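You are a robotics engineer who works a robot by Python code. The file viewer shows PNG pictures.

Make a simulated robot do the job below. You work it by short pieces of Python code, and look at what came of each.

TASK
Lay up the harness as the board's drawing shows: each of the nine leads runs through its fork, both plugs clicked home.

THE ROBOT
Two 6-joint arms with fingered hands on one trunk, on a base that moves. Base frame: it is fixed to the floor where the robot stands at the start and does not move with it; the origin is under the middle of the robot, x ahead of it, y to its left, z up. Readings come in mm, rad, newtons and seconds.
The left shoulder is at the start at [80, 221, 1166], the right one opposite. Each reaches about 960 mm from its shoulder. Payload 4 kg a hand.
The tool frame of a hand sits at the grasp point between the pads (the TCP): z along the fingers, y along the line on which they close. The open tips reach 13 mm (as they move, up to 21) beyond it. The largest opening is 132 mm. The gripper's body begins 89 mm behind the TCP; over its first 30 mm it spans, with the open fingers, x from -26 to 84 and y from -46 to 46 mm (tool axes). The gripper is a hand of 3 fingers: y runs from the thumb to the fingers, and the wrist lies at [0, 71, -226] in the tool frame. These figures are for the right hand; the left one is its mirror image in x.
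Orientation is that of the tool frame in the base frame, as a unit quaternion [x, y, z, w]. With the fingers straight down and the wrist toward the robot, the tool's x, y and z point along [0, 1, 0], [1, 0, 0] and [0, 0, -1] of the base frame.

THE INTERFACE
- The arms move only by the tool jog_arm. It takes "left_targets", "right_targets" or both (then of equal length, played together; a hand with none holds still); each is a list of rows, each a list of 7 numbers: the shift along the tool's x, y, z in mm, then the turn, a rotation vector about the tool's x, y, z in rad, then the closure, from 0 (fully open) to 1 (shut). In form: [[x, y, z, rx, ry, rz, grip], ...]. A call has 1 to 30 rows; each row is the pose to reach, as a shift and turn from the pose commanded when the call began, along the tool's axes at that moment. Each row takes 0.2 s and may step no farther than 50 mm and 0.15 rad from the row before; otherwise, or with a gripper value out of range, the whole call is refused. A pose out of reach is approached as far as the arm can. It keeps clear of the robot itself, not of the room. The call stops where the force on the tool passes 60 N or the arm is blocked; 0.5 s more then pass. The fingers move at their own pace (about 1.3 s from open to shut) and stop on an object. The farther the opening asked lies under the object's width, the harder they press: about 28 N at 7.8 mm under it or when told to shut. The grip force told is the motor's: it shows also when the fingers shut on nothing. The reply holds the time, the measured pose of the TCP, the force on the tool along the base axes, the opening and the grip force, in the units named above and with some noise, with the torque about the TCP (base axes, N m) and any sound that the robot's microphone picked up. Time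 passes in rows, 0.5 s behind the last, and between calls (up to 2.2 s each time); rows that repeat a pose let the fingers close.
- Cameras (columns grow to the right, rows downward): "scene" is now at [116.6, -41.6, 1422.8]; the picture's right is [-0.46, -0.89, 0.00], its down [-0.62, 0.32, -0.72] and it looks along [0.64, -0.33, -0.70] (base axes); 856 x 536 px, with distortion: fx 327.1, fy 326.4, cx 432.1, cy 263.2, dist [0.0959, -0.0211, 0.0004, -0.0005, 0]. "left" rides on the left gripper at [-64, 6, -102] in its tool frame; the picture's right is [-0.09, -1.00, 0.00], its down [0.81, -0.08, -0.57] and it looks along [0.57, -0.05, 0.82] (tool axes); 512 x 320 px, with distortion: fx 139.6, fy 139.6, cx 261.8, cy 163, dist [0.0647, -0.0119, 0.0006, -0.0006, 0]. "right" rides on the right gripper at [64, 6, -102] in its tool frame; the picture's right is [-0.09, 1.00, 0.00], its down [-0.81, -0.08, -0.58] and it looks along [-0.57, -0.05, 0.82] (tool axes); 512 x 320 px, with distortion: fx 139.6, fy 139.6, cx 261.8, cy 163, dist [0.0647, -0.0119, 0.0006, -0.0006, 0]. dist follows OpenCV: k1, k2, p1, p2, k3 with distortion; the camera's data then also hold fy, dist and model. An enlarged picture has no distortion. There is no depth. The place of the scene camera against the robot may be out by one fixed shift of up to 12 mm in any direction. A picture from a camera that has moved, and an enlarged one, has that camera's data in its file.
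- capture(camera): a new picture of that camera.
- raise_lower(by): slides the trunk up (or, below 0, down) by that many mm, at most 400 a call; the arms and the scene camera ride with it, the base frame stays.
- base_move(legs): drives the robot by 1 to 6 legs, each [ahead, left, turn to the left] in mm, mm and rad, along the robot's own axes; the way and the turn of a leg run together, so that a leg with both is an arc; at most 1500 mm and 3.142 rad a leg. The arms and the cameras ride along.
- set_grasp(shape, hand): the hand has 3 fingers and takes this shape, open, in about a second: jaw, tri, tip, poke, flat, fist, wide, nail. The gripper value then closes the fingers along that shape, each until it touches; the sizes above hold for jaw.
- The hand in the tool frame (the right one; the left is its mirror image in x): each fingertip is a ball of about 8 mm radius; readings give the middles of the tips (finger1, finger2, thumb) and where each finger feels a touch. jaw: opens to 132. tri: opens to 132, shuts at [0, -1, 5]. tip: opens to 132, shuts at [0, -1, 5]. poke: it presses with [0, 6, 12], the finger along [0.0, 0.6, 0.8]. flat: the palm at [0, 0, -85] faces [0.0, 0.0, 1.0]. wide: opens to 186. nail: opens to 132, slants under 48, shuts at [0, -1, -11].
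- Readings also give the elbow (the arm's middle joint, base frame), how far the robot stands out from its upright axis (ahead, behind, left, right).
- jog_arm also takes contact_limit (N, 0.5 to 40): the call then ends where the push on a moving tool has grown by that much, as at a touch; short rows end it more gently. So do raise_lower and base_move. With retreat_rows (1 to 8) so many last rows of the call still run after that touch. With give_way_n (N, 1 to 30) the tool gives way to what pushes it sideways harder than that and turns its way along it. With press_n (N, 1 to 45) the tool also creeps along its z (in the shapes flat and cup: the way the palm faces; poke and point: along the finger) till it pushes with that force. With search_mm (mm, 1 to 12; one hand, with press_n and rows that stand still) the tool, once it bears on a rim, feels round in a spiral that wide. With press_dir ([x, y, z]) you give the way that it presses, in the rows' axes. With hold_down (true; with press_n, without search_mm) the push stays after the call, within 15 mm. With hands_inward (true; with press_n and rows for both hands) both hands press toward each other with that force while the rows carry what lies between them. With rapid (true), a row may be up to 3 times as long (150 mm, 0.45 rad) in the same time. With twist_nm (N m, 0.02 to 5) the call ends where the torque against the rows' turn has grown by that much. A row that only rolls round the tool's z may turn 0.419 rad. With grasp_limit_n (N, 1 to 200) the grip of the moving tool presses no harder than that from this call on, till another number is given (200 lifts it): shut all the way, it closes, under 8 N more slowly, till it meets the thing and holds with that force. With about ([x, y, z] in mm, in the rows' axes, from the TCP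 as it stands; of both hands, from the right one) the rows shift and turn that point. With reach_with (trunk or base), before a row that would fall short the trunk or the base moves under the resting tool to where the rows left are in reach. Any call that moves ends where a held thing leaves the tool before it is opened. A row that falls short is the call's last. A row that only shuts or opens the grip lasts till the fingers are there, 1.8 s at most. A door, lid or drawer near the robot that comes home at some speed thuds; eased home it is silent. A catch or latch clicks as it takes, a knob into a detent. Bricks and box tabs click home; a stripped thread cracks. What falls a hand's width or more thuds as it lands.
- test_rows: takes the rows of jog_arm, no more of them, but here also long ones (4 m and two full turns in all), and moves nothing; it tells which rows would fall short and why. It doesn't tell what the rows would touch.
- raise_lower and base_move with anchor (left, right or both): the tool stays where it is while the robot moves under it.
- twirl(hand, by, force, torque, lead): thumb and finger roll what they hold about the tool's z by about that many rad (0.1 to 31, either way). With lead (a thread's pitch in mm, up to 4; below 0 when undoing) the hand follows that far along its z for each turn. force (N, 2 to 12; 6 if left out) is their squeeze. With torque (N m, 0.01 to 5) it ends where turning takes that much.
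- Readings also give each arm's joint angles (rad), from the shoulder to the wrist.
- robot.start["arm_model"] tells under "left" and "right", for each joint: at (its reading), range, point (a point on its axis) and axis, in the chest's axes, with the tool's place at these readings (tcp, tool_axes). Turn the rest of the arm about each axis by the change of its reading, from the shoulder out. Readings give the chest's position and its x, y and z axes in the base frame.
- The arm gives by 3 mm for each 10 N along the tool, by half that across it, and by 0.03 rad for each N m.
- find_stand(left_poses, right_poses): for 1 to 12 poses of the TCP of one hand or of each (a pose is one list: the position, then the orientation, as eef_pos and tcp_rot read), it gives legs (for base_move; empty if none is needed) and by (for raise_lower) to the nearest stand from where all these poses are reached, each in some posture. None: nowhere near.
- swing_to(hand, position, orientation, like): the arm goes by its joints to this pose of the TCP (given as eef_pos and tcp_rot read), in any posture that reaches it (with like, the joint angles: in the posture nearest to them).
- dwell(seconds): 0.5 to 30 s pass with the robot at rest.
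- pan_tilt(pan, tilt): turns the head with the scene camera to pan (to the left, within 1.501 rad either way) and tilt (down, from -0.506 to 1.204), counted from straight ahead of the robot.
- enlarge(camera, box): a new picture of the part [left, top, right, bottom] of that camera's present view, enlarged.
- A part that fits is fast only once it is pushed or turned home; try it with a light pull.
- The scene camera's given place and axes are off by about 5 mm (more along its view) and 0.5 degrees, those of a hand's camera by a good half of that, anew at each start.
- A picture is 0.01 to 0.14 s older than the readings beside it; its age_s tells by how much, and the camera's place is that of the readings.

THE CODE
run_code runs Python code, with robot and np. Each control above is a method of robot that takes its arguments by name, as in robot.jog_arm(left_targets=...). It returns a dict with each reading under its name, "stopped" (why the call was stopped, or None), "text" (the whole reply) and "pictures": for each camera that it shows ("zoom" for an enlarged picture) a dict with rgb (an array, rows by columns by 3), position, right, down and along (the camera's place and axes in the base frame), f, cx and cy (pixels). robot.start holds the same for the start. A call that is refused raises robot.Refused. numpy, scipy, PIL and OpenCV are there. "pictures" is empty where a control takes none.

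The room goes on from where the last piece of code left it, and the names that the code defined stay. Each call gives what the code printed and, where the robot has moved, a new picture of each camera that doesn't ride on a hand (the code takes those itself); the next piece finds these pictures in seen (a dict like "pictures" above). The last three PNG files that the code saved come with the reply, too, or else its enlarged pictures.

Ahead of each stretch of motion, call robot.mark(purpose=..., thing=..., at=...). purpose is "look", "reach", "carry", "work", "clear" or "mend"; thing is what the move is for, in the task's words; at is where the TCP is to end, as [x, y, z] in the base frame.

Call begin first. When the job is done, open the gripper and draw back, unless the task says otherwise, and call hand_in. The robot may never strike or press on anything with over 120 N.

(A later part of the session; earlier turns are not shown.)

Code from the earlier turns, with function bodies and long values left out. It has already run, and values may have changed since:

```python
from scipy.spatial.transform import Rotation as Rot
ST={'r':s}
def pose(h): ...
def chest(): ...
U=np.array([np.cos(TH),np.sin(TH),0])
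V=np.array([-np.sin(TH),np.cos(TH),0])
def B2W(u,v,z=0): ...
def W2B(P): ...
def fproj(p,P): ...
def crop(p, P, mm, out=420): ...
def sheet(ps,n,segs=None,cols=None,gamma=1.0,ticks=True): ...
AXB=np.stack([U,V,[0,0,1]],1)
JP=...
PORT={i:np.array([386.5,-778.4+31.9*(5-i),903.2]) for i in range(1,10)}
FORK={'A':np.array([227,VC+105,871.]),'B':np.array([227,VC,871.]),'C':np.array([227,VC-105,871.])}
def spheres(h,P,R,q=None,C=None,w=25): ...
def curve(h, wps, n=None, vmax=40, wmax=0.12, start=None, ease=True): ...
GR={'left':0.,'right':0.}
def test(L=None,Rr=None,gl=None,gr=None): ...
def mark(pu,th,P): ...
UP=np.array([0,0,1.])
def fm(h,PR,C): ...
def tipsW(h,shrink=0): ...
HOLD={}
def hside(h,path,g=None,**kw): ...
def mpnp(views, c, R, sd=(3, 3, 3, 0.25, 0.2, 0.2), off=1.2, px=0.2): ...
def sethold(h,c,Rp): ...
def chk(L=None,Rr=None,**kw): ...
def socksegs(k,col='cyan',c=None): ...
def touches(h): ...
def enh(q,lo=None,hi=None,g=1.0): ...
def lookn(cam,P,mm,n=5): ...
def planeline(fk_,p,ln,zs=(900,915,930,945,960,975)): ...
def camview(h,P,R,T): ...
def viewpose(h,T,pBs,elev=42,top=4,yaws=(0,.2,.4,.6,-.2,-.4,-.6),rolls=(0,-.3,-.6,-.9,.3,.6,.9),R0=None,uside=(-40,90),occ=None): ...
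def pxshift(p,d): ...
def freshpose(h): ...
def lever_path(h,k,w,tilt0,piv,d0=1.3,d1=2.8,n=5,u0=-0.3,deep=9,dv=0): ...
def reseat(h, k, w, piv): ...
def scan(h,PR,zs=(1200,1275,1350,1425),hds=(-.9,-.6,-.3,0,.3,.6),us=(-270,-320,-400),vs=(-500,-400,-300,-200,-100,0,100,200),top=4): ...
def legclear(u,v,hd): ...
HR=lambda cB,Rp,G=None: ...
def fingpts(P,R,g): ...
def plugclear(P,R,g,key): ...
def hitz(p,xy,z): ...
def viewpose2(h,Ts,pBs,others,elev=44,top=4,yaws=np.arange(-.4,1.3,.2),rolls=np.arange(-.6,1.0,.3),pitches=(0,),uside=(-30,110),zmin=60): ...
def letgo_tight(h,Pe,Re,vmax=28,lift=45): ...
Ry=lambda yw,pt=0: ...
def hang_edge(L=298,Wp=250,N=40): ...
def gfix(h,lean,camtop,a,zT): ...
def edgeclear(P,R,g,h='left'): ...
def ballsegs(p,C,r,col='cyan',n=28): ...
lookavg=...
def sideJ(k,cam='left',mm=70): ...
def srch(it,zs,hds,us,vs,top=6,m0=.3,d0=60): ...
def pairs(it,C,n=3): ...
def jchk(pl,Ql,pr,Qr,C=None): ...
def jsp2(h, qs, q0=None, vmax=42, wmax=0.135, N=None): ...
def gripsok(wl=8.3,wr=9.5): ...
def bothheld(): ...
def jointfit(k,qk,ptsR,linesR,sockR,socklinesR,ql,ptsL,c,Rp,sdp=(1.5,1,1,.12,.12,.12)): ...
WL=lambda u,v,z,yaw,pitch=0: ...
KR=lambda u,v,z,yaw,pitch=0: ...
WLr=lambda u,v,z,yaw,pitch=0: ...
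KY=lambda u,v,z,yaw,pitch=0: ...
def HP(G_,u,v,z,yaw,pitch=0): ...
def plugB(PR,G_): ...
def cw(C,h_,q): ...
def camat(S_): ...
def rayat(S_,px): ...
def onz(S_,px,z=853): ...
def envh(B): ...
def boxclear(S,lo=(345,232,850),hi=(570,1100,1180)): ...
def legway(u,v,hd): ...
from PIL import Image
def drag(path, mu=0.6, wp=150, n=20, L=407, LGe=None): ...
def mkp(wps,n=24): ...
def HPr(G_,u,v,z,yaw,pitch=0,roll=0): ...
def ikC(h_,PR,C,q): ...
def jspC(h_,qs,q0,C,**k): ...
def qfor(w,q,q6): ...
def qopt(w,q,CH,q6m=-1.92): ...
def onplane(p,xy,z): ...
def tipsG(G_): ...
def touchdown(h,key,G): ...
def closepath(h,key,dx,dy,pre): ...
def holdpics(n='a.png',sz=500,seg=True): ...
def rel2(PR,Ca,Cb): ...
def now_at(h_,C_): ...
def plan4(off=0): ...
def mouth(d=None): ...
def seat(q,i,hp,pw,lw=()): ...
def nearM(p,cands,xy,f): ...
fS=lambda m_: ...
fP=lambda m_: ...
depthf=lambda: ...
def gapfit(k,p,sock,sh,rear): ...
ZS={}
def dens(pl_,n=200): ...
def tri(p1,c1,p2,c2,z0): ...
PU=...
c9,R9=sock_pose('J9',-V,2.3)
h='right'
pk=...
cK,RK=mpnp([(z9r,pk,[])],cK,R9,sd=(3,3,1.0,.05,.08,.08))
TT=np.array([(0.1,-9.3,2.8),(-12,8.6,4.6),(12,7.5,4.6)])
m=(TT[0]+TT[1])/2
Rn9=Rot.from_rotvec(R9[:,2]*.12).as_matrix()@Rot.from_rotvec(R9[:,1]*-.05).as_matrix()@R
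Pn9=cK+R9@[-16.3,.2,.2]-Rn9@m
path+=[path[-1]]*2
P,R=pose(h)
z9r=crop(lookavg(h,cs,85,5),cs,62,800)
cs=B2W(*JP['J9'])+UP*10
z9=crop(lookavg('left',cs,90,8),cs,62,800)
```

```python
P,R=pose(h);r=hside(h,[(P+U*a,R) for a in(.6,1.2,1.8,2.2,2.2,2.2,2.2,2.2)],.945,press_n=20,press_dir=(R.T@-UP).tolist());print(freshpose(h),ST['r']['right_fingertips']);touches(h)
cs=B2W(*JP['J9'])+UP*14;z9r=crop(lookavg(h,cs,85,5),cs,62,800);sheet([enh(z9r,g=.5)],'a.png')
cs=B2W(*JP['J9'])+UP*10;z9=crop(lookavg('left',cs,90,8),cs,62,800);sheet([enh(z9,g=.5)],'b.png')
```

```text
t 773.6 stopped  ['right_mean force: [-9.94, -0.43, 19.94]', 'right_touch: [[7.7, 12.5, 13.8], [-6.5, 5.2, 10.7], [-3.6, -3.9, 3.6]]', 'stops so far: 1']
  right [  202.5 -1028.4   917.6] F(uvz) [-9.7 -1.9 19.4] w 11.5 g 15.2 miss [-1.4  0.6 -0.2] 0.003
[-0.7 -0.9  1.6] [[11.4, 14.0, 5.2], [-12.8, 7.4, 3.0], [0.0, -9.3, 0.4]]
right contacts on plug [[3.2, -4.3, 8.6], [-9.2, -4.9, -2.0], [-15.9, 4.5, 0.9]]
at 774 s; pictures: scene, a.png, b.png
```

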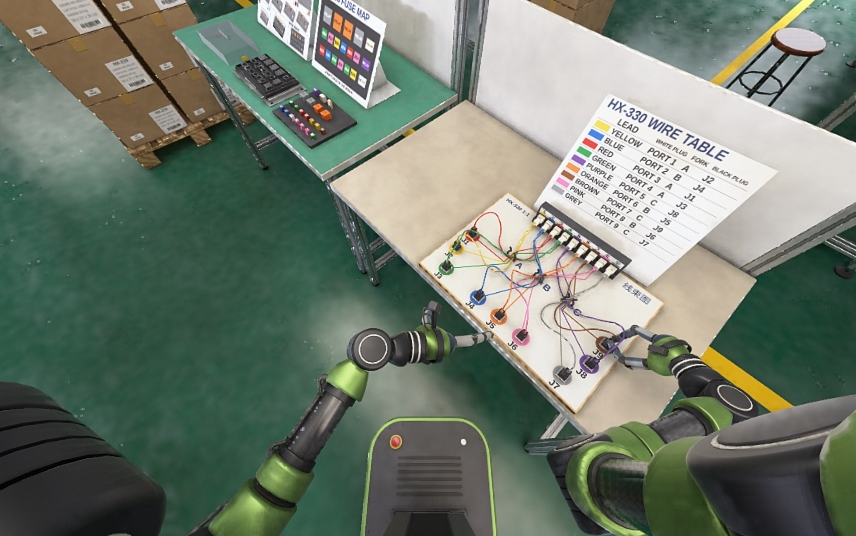

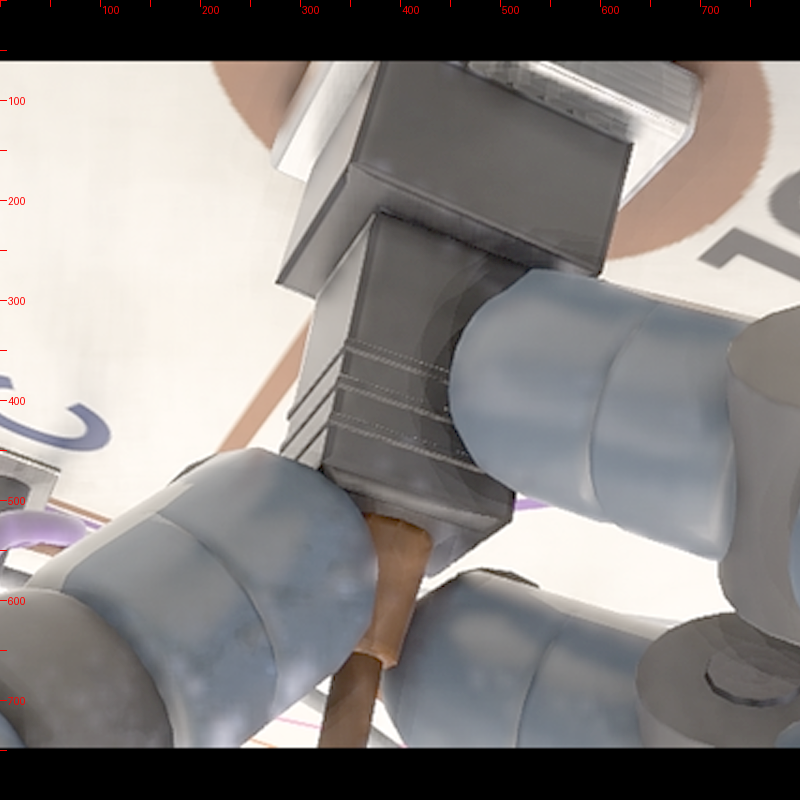

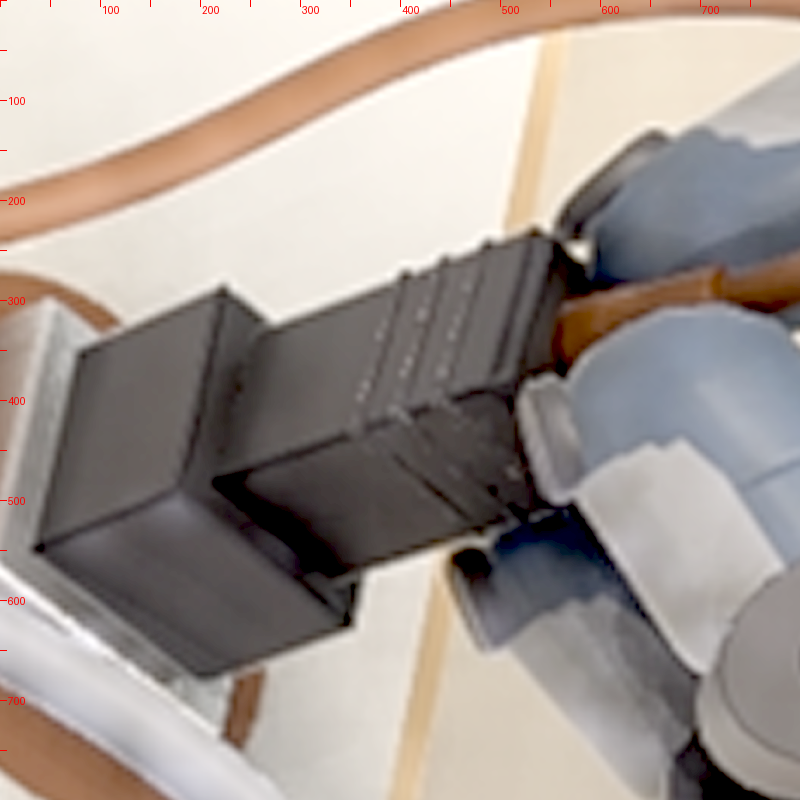

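```python
P,R=pose(h);zb=R[:,2];P1=P+UP*12-U*3.5;S=(P1-zb*10+UP*1,R)
Pe=P1-zb*100-V*10
path=[(P+UP*4-U*1.2,R),(P+UP*8.5-U*2.6,R),(P1,R),S]+curve(h,[(P1-zb*45,R),(Pe,R)],vmax=22,start=S)
g=[.93,.9,.865,.84]+list(np.linspace(.82,.35,len(path)-4));HOLD.pop(h,None);GR[h]=.8
print([W2B(p[0]).round().astype(int).tolist() for p in path],[round(min(np.linalg.norm(dens(PU,80)-W2B(c_),axis=1).min()-r_ for c_,r_ in spheres(h,*p,None,None,12+68*(1-g_)))) for p,g_ in zip(path,g)])
ok=chk(None,path)&test(None,path)
if ok:
    mark('clear','brown black plug in J9',Pe);r=hside(h,path,g);print(freshpose(h))
    ZR={}
    for k in('J9','J8','J7'):
        cs=B2W(*JP[k])+UP*8;print(k,camview('right',*pose('right'),cs));ZR[k]=crop(lookavg('right',cs,90,6),cs,52,620)
    sheet([enh(ZR[k],g=.45) for k in ZR],'a.png')
    cs=B2W(*JP['J9'])+UP*6;z9=crop(lookavg('left',cs,90,8),cs,52,800);sheet([enh(z9,g=.5)],'b.png')
    Image.fromarray(robot.capture(camera='right')['pictures']['right']['rgb']).resize((1280,800),Image.LANCZOS).save('c.png')
```

```text
[[201, -1029, 923], [199, -1029, 928], [198, -1029, 931], [198, -1036, 940], [198, -1044, 951], [198, -1057, 966], [199, -1073, 983], [199, -1089, 998], [199, -1102, 1009]] [10, 10, 11, 7, 5, 18, 40, 62, 80]
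right 9 rows; joint margin 0.32@2 jump 0.05 clear tips -9@1 fingers 59 body 98 cam 79 arm 184 q_end [ 1.39 -0.01  0.    1.64  1.15 -1.52  2.31]
arm-arm 212@2
test: every row is in reach
t 775.9 stopped  ['stops so far: 1']
  right [  203.2 -1100.1   999.1] F(uvz) [-0.4 -0.4 -0.2] w 85.6 g 0.0 miss [  4.6   1.8 -10.1] 0.01
[-0.8 -1.   1.1]
J9 (array([  228., -1211.,  1044.]), array([263., 113.]), 38, 239)
J8 (array([  228., -1211.,  1044.]), array([302., 131.]), 34, 258)
J7 (array([  228., -1211.,  1044.]), array([325., 151.]), 28, 315)
at 776 s; pictures: scene, a.png, b.png, c.png
```

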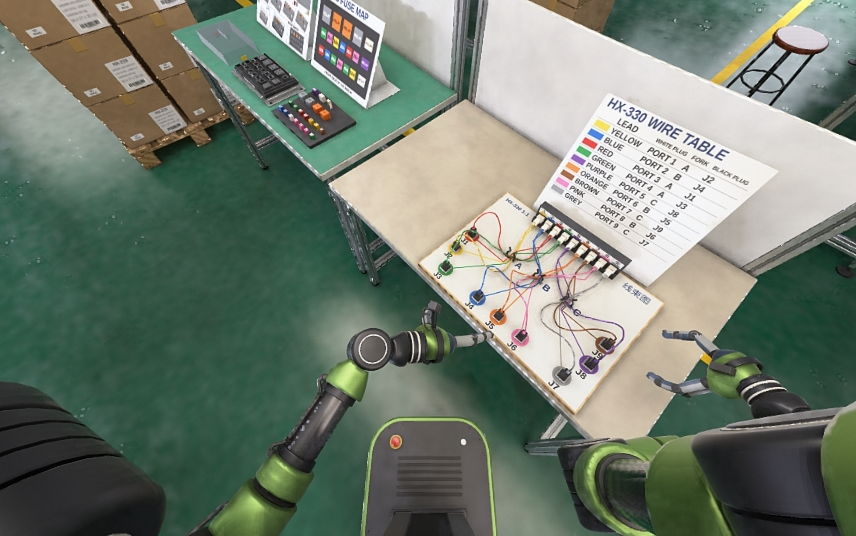

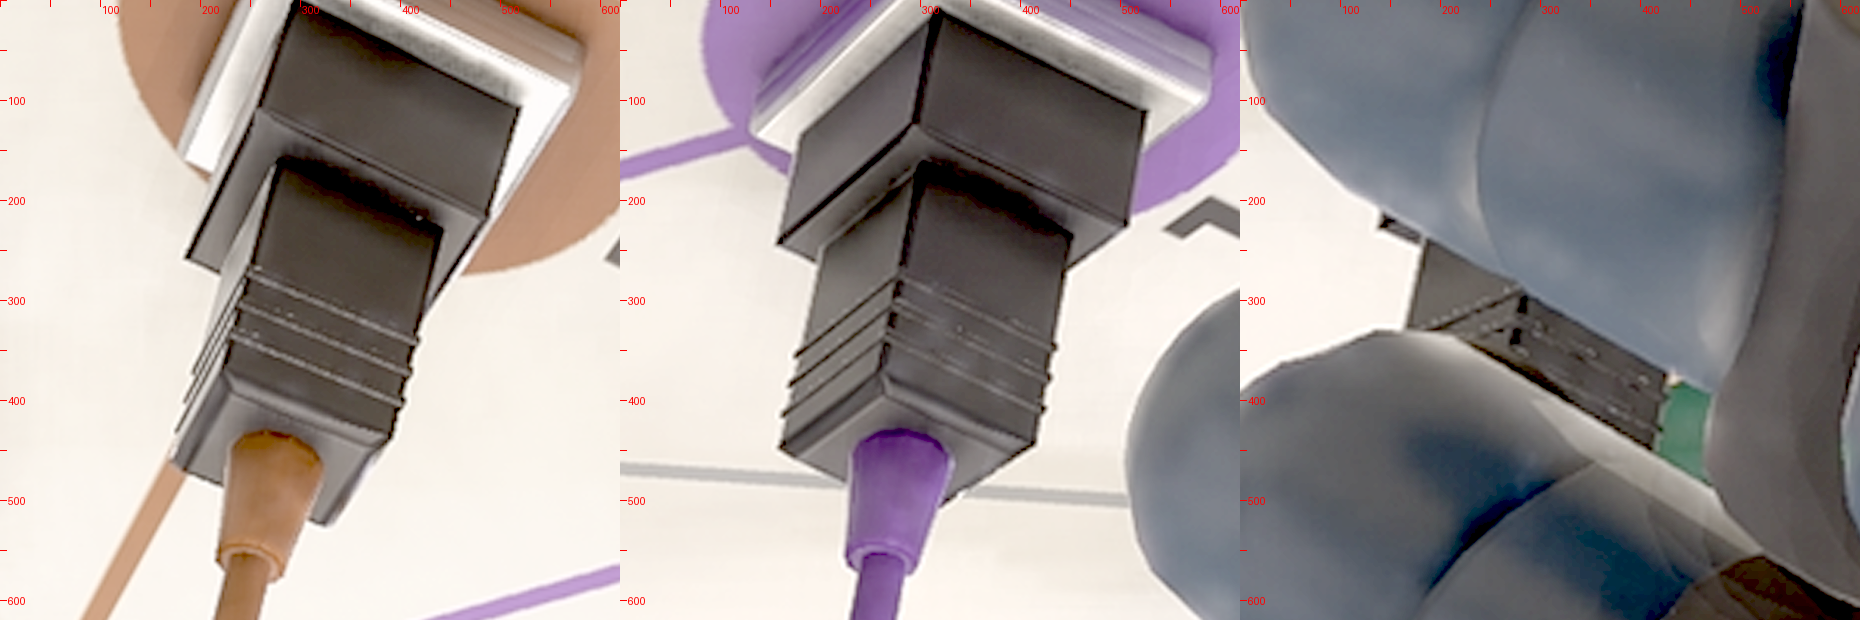

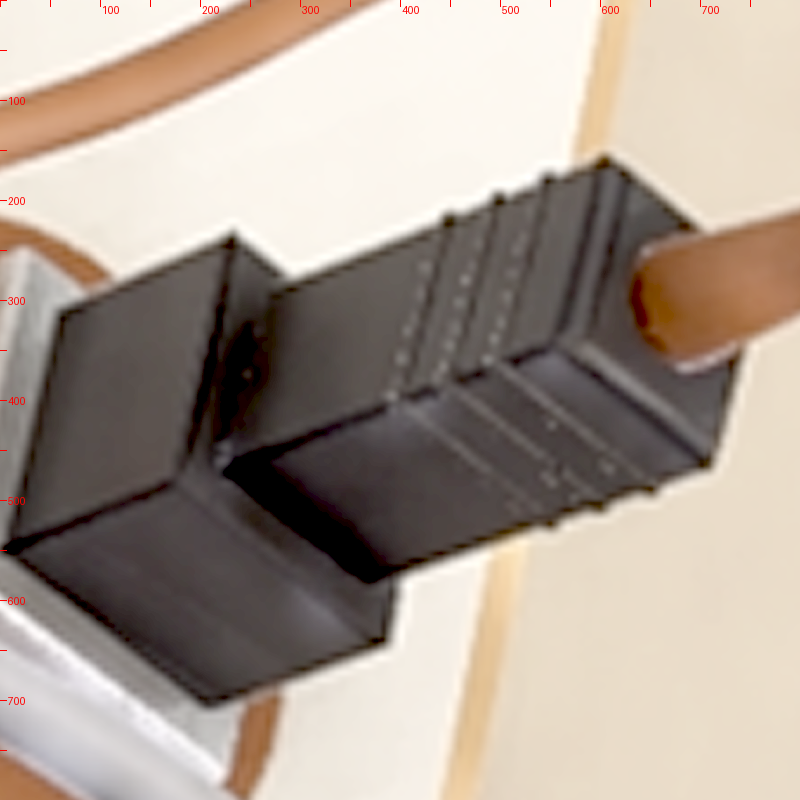

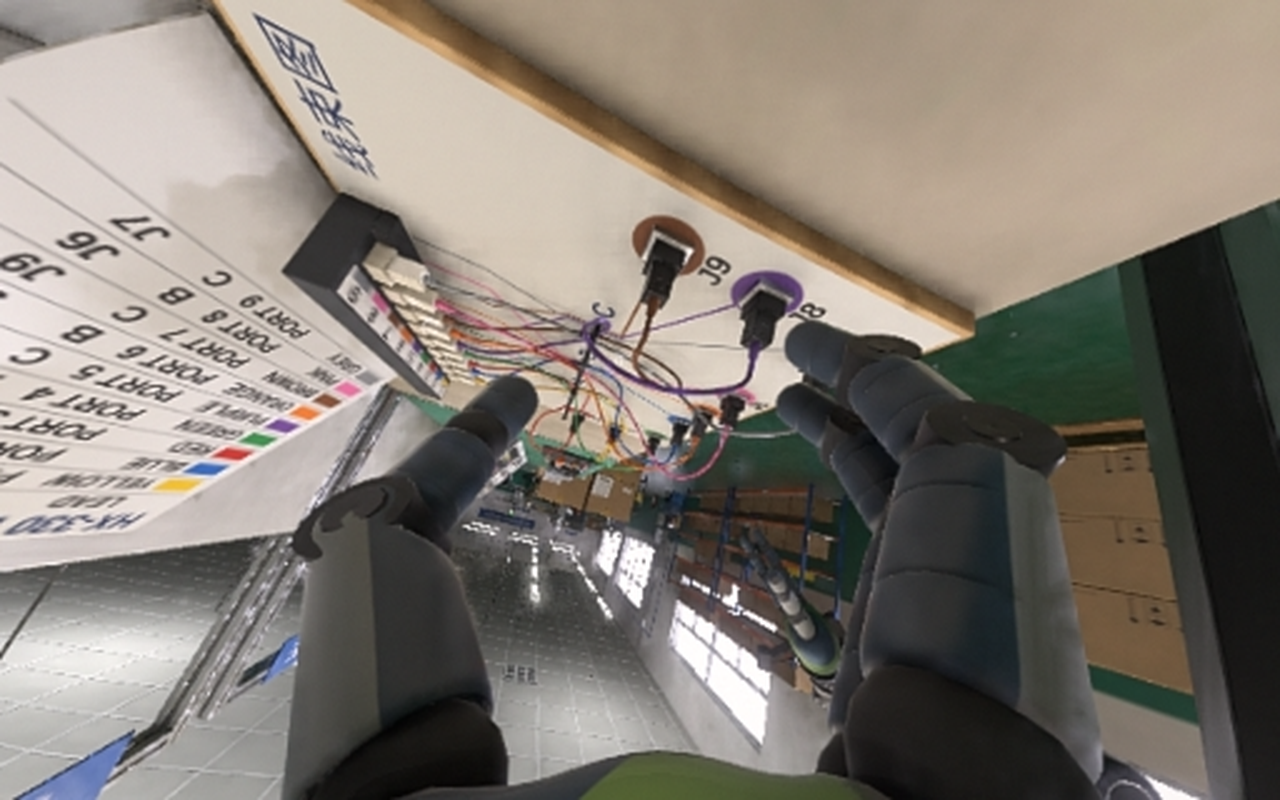

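```python
gapfit('J9',z9,[(233,235),(175,480),(387,641)],[(272,293),(224,467),(372,582)],[(604,158),(556,341),(712,464)])
P,R=pose(h);OWNs=lambda w:[(np.array(a,float),r_) for a,r_ in(((0,-w-9,4),11),((0,-w-18,-18),13),((0,-w-22,-44),15),((12,w+8,5),10),((-12,w+8,5),10),((12,w+16,-16),12),((12,w+20,-43),14),((-12,w+20,-43),14))]
def vis(P_,R_,T,w=66):
    cam=P_+R_@[64,6,-102];d=(T-cam)/np.linalg.norm(T-cam);return round(min(np.linalg.norm(np.cross(P_+R_@a-cam,d))-r_ for a,r_ in OWNs(w)))
for dP in([0,0,0],[0,-40,10],[-30,-40,10],[-60,-40,10],[-90,-40,10]):
    P_=P+AXB@dP;print(dP,fm(h,(P_,R),chest()),[(k,vis(P_,R,B2W(*JP[k])+UP*3),camview(h,P_,R,B2W(*JP[k]))[2:]) for k in('J7','J5','J1')])
```

```text
J9 gap 0.8 +- 0.2 tilt [-0.023, -0.054, 0.001] rms 0.16
[0, 0, 0] 0.37 [1.4, -0.0, 1.6, 1.2, -1.5, 2.3] [('J7', 8, (29, 319)), ('J5', 49, (18, 491)), ('J1', 35, (13, 694))]
[0, -40, 10] 0.39 [1.5, 0.0, 1.6, 1.2, -1.6, 2.3] [('J7', 17, (28, 352)), ('J5', 52, (18, 530)), ('J1', 35, (13, 735))]
[-30, -40, 10] 0.35 [1.5, -0.0, 1.7, 1.2, -1.6, 2.3] [('J7', 28, (29, 338)), ('J5', 59, (18, 521)), ('J1', 29, (13, 735))]
[-60, -40, 10] 0.29 [1.6, -0.1, 1.7, 1.2, -1.7, 2.2] [('J7', 38, (30, 326)), ('J5', 63, (19, 513)), ('J1', 23, (13, 736))]
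[-90, -40, 10] 0.23 [1.6, -0.1, 1.8, 1.2, -1.7, 2.2] [('J7', 48, (31, 317)), ('J5', 56, (19, 507)), ('J1', 18, (13, 738))]
at 776 s; pictures: none, as the robot has not moved
```

```python
path=curve(h,[(P+AXB@[-25,-40,10],R)],n=4);mark('clear','harness',path[-1][0]);r=hside(h,path,[.25,.14,.05,0]);print(freshpose(h))
ZR={}
for k in('J7','J6','J5','J4','J3','J2','J1','J8'):
    cs=B2W(*JP[k])+UP*8;ZR[k]=crop(lookavg('right',cs,70,10),cs,52,460)
sheet([enh(ZR[k],g=.45) for k in list(ZR)[:4]],'a.png');sheet([enh(ZR[k],g=.45) for k in list(ZR)[4:]],'b.png')
cs=B2W(*PORT[6]);zz=crop(lookavg('right',cs,170,8),cs,150,1000);sheet([zz],'c.png',gamma=1.1)
```

```text
t 777.1 stopped  ['stops so far: 1']
  right [  177.3 -1139.7  1008.5] F(uvz) [ 0.3 -0.1  0.4] w 131.4 g 0.1 miss [-0.   1.4 -1.7] 0.003
[ 0.4 -0.2  1.6]
at 777 s; pictures: scene, a.png, b.png, c.png
```

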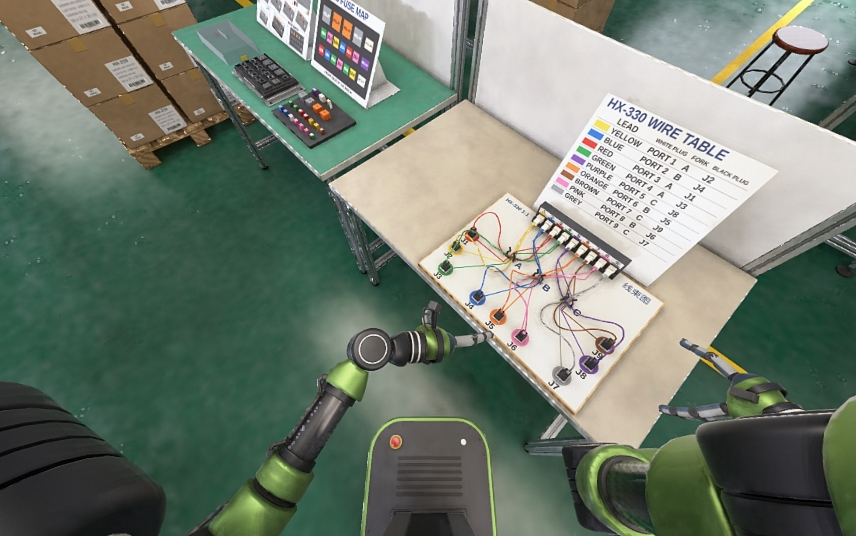

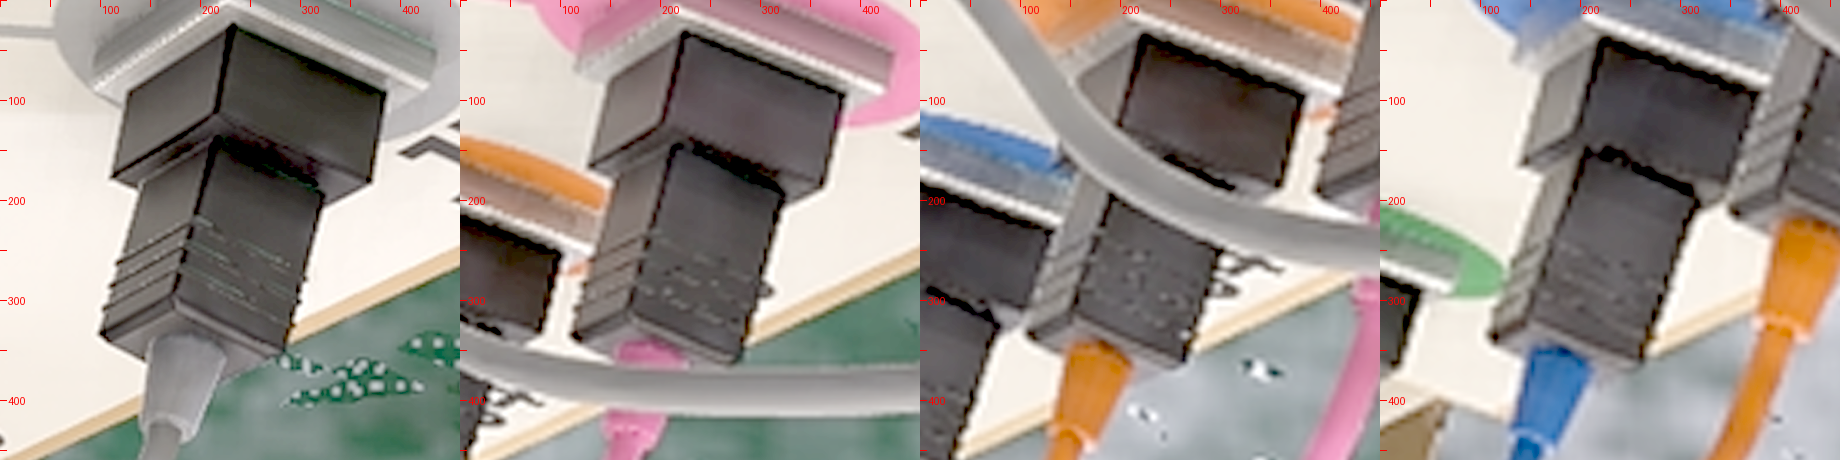

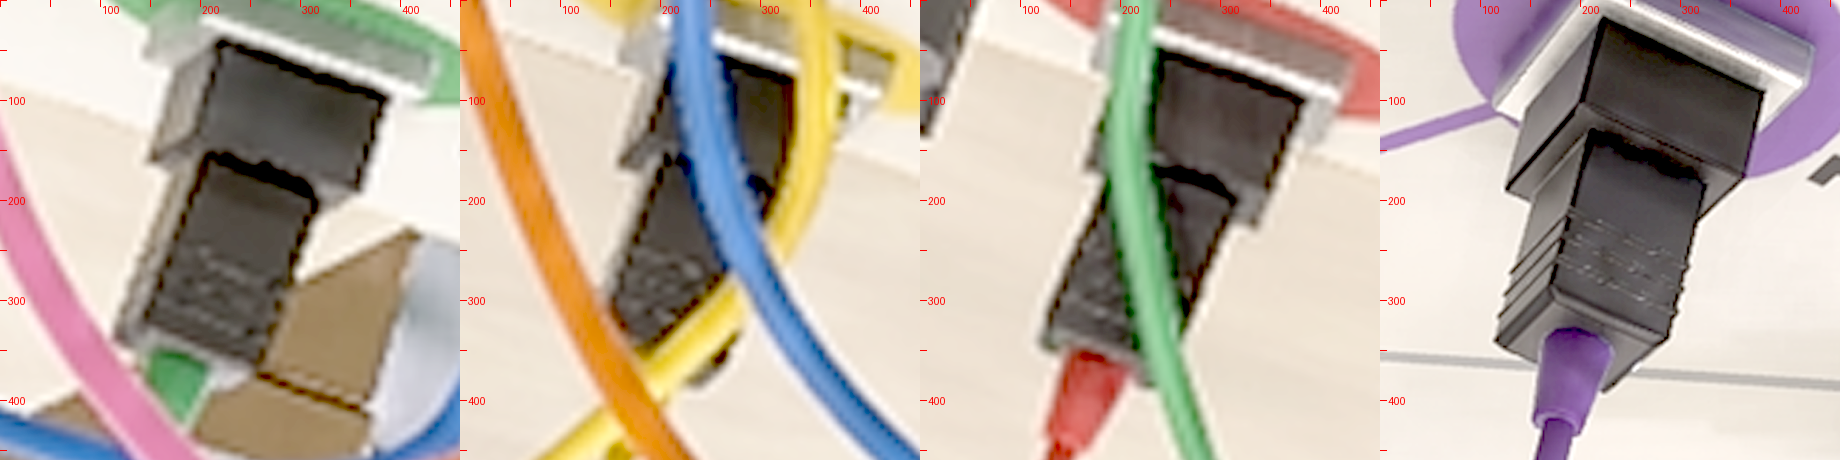

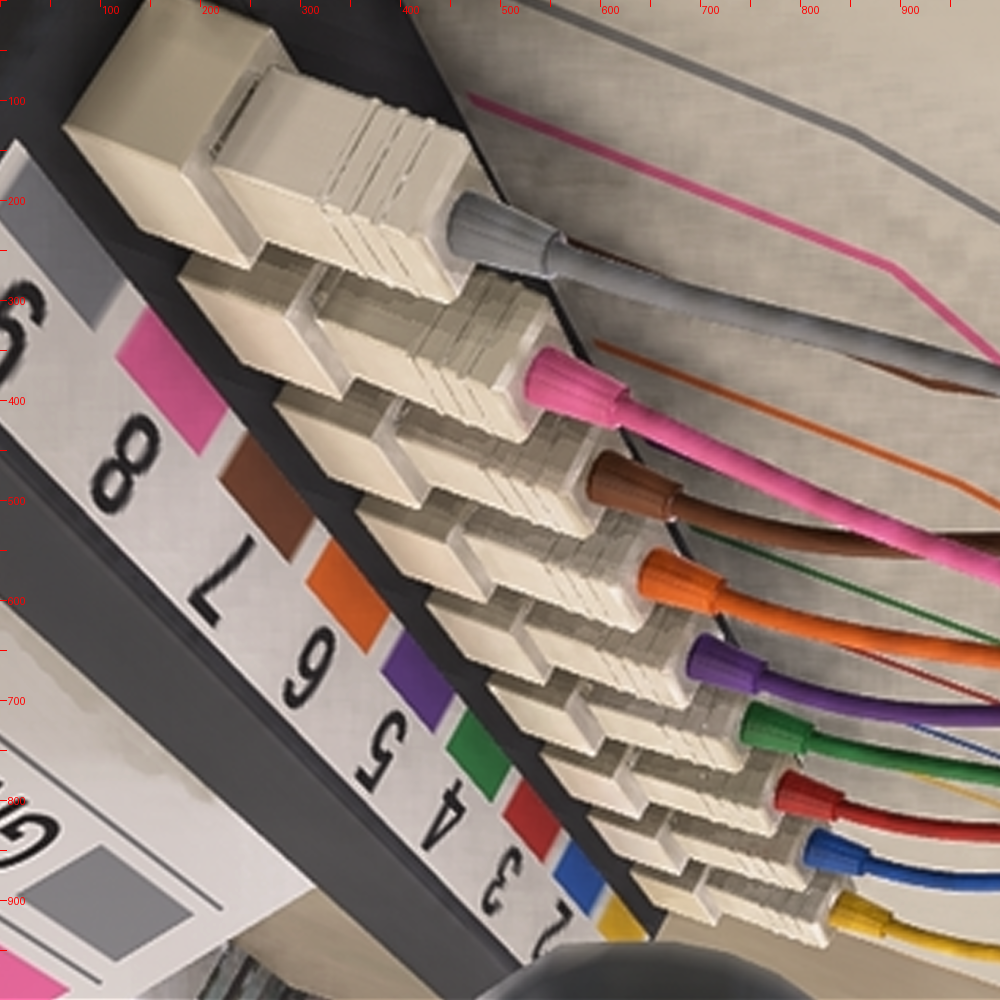

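```python
gapfit('J7',ZR['J7'],[(218,112),(111,179),(372,182)],[(218,140),(139,183),(325,193)],[(175,303),(100,333),(286,347)])
gapfit('J6',ZR['J6'],[(203,122),(128,167),(364,188)],[(213,146),(325,193)],[(168,313),(112,338),(283,358)])
gapfit('J3',ZR['J3'],[(149,160),(361,190)],[(204,154),(317,200)],[(115,335),(259,368)])
# height of each plug's rear over its socket's foot, from the far views
for k,foot,rear in(('J6',(385,95),(283,358)),('J5',(384,94),(266,361)),('J4',(221,39),(110,337)),('J3',(386,97),(259,368)),('J1',(385,101),(120,346))):
    p=ZR[k];cs=B2W(*JP[k]);K4=[(a,b_) for a in(1,-1) for b_ in(1,-1)];pj=lambda s,w,z_:fproj(p,cs+AXB@np.array([s[0]*w,s[1]*w,z_]))[0]
    s=min(K4,key=lambda s:np.linalg.norm(pj(s,10.3,-12)-foot));off=foot-pj(s,10.3,-12);s2=min(K4,key=lambda s:np.linalg.norm(pj(s,7.25,22)+off-rear)+(6 if s[1]>0 and rear[0]>200 else 0))
    d=pj(s2,7.25,23)-pj(s2,7.25,22);print(k,'rear height %.1f'%(22+(rear-off-pj(s2,7.25,22))@d/(d@d)),s,s2)
for i,hc,rc in zip(range(9,0,-1),[(250,268),(338,397),(414,508),(486,602),(545,681),(594,755),(635,818),(674,872),(713,924)],[(452,303),(521,442),(586,537),(637,631),(686,709),(738,771),(772,835),(803,892),(826,946)]):
    c0=B2W(*PORT[i]);pj=lambda x,w:fproj(zz,c0+AXB@np.array([x,w,w]))[0];off=hc-pj(0,10.4);d=pj(-22,7.25)-pj(-21,7.25);print('port',i,'gap %.1f'%((rc-off-pj(-20.7,7.25))@d/(d@d)),end='; ')
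zs=lookavg('scene',B2W(200,-785,890),860,3);Image.fromarray(zs['rgb']).resize((1498,938),Image.LANCZOS).save('a.png')
ps=[crop(lookavg('scene',B2W(FORK[f_][0],FORK[f_][1],893),140,4),B2W(FORK[f_][0],FORK[f_][1],893),95,560) for f_ in'ABC'];sheet(ps,'b.png',None,gamma=.85)
```

```text
J7 gap 1.0 +- 0.3 tilt [0.008, 0.066, -0.004] rms 0.30
J6 gap 0.8 +- 0.3 tilt [0.012, 0.027, -0.021] rms 0.19
J3 gap 0.7 +- 0.2 tilt [-0.08, 0.043, 0.044] rms 0.28
J6 rear height 20.8 (-1, -1) (-1, -1)
J5 rear height 21.3 (-1, -1) (-1, -1)
J4 rear height 20.1 (1, -1) (1, 1)
J3 rear height 21.3 (-1, -1) (-1, -1)
J1 rear height 20.7 (-1, -1) (1, 1)
port 9 gap 1.3; port 8 gap 1.7; port 7 gap 1.6; port 6 gap 0.6; port 5 gap 0.8; port 4 gap 2.0; port 3 gap 2.4; port 2 gap 2.7; port 1 gap 1.2;
at 777 s; pictures: a.png, b.png
```

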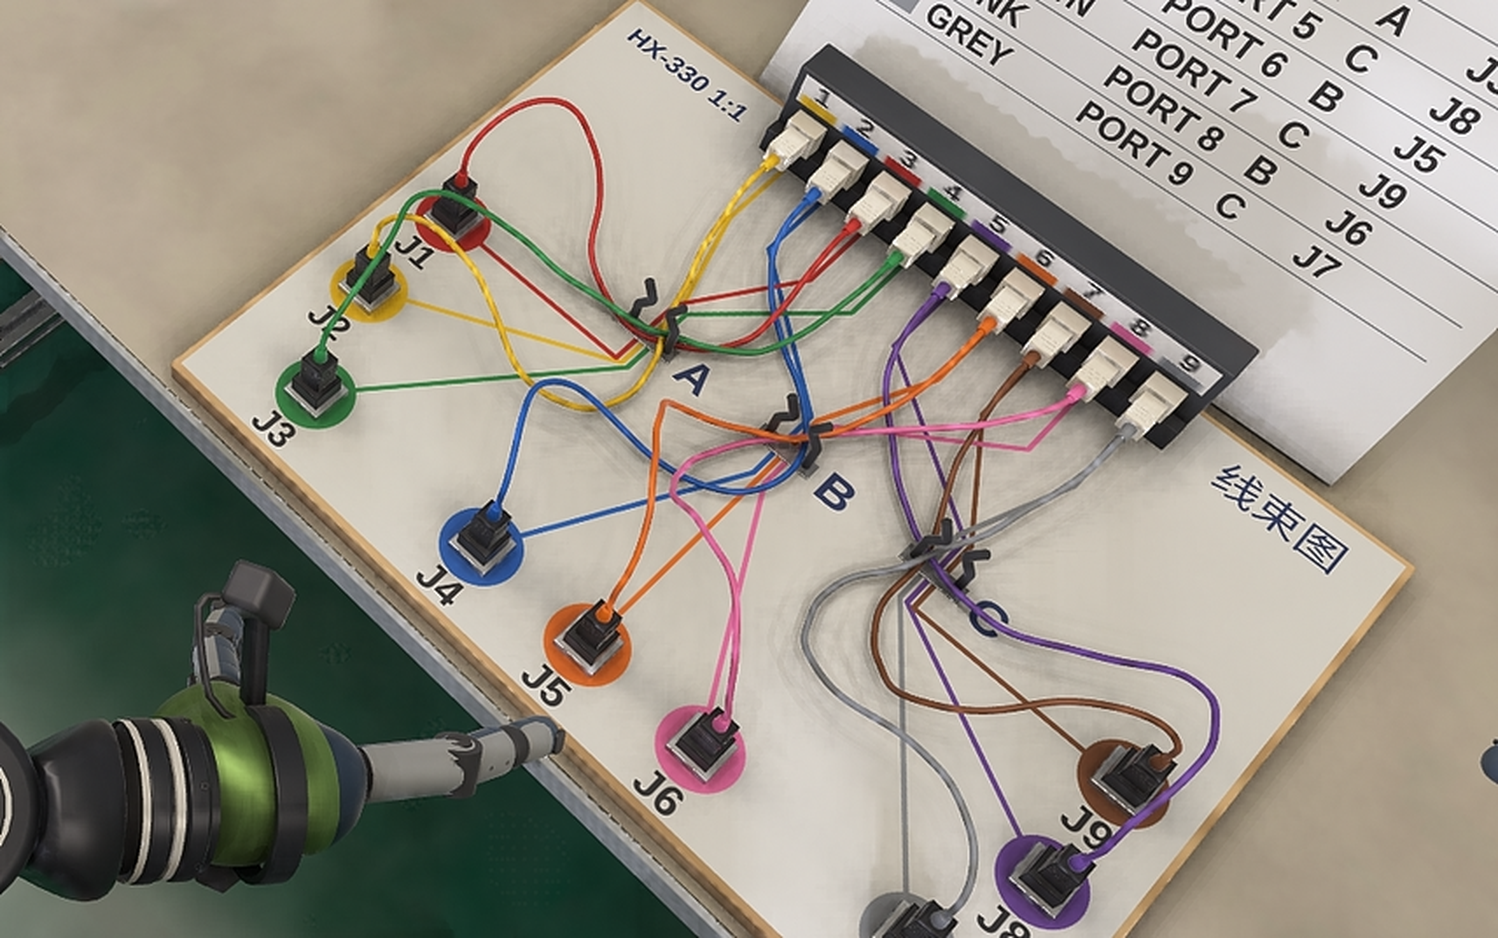

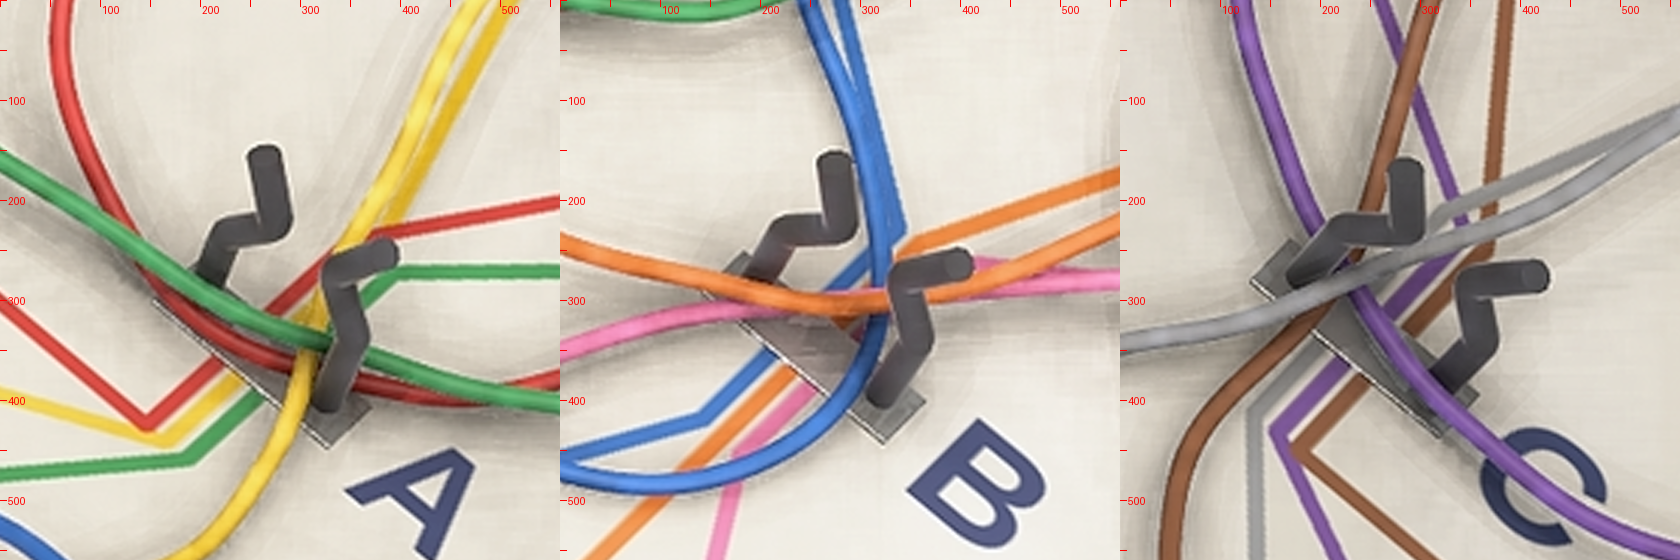

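```python
ZP={};ZQ={}
for i in(1,2,3,4,5,6):
    cs=B2W(*PORT[i])-U*7;ZP[i]=crop(lookavg('right',cs,70,12),cs,46,600);ZQ[i]=crop(lookavg('scene',cs,70,12),cs,46,600)
def st(p):
    q=dict(p);a=p['rgb'].astype(float);q['rgb']=np.clip((a-70)*1.55,0,255).astype(np.uint8);return q
sheet([st(ZP[i]) for i in(1,2,3,4,5,6)],'a.png',cols=3);sheet([st(ZQ[i]) for i in(1,2,3,4,5,6)],'b.png',cols=3)
```

```text
at 777 s; pictures: a.png, b.png
```

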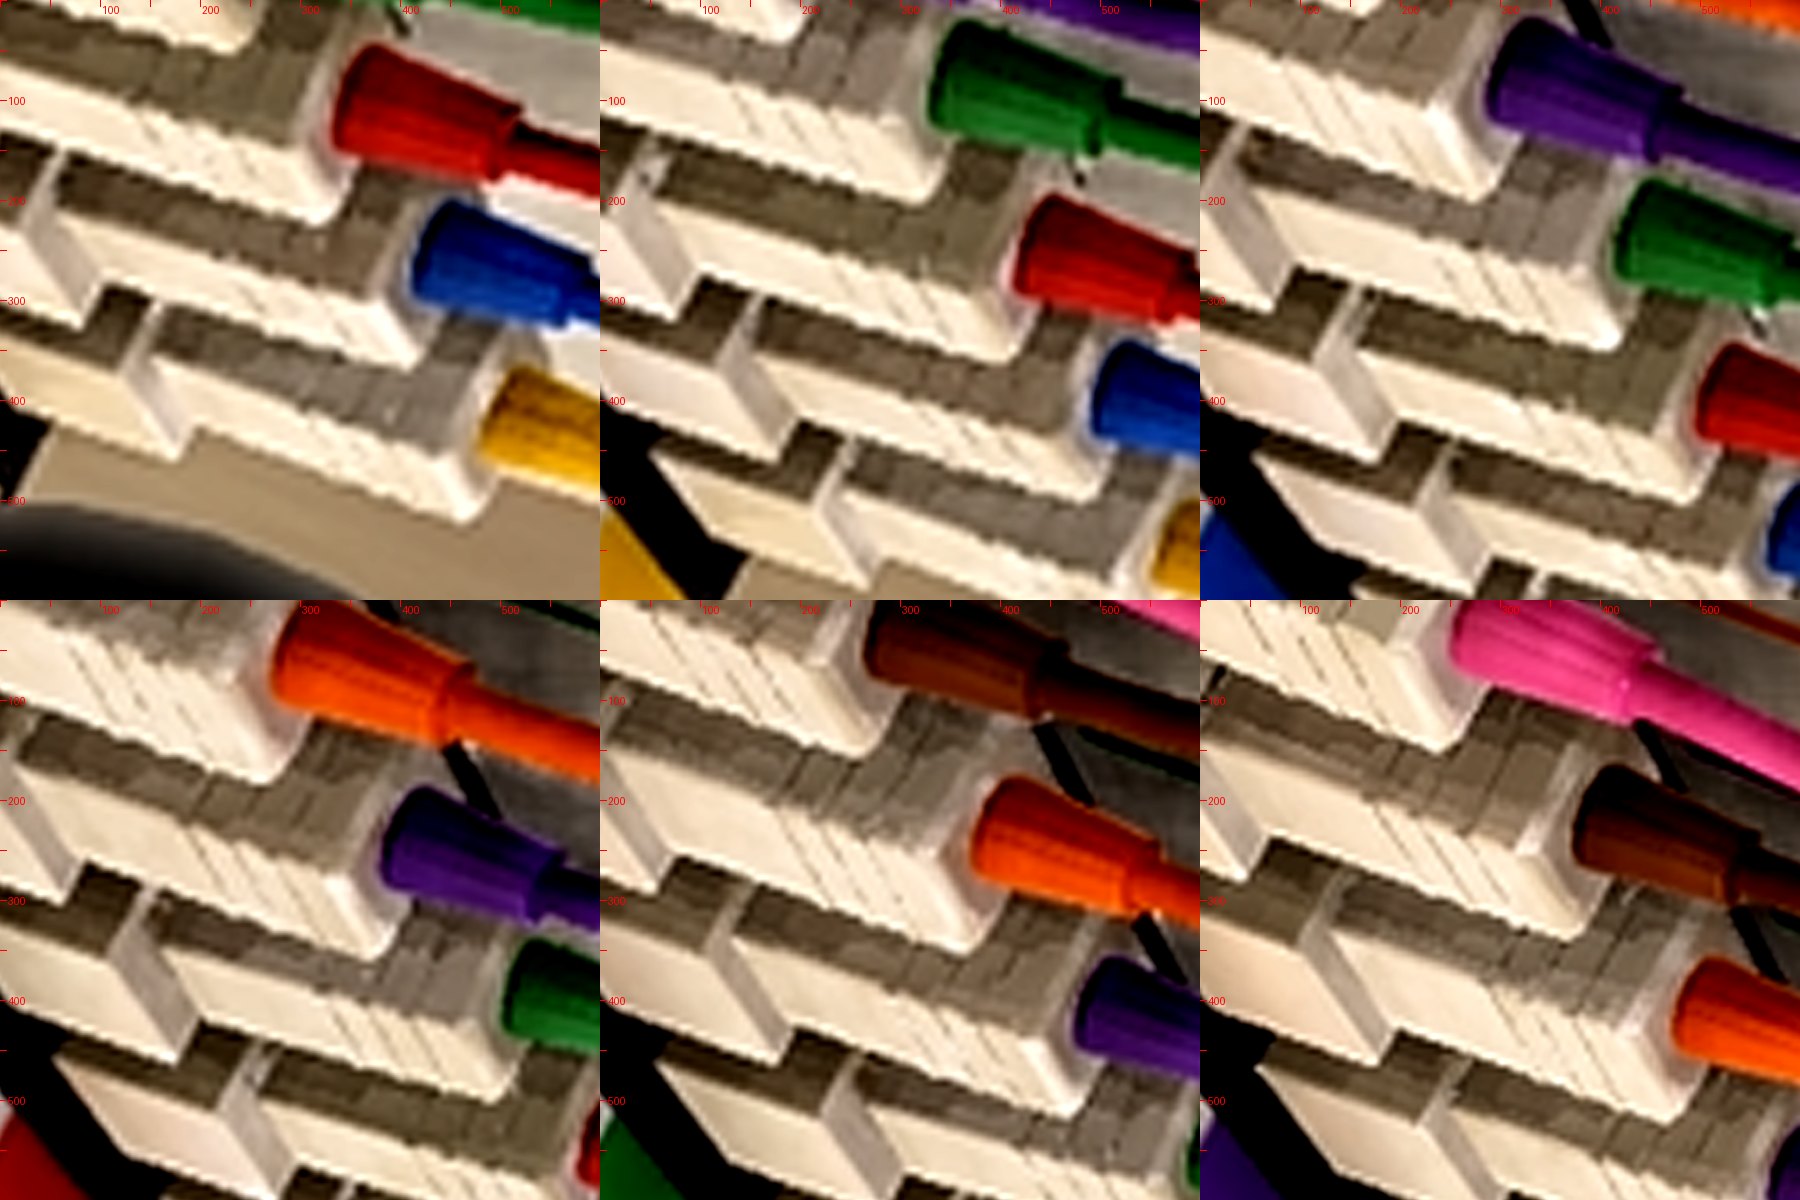

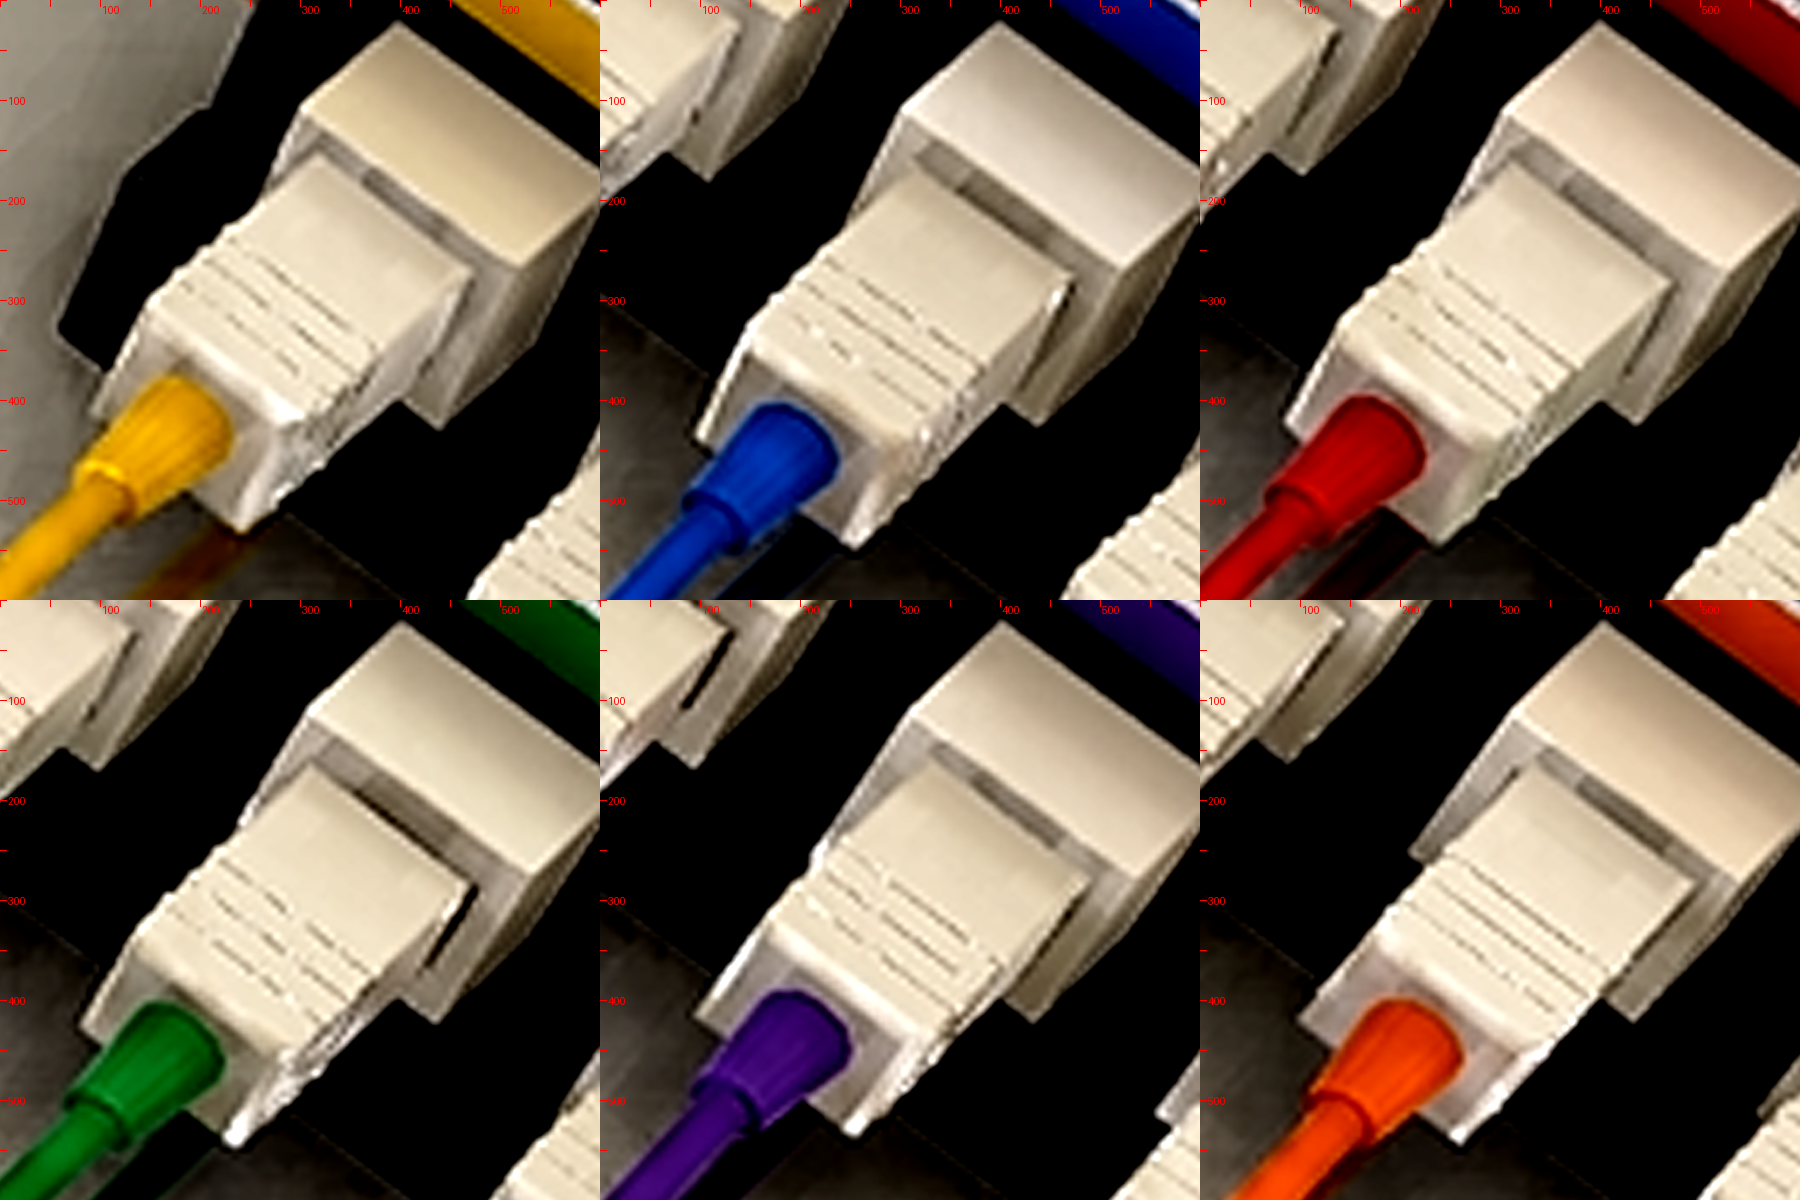

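```python
for i in(7,8,9):
    cs=B2W(*PORT[i])-U*7;ZQ[i]=crop(lookavg('scene',cs,70,12),cs,46,600)
sheet([st(ZQ[i]) for i in(7,8,9)],'a.png',cols=3)
for k in('J1','J2','J3','J4','J5','J6'):
    cs=B2W(*JP[k])+UP*6;ZS[k]=crop(lookavg('scene',cs,70,12),cs,44,600)
sheet([enh(ZS[k],g=.42) for k in('J1','J2','J3','J4','J5','J6')],'b.png',cols=3)
```

```text
at 777 s; pictures: a.png, b.png
```

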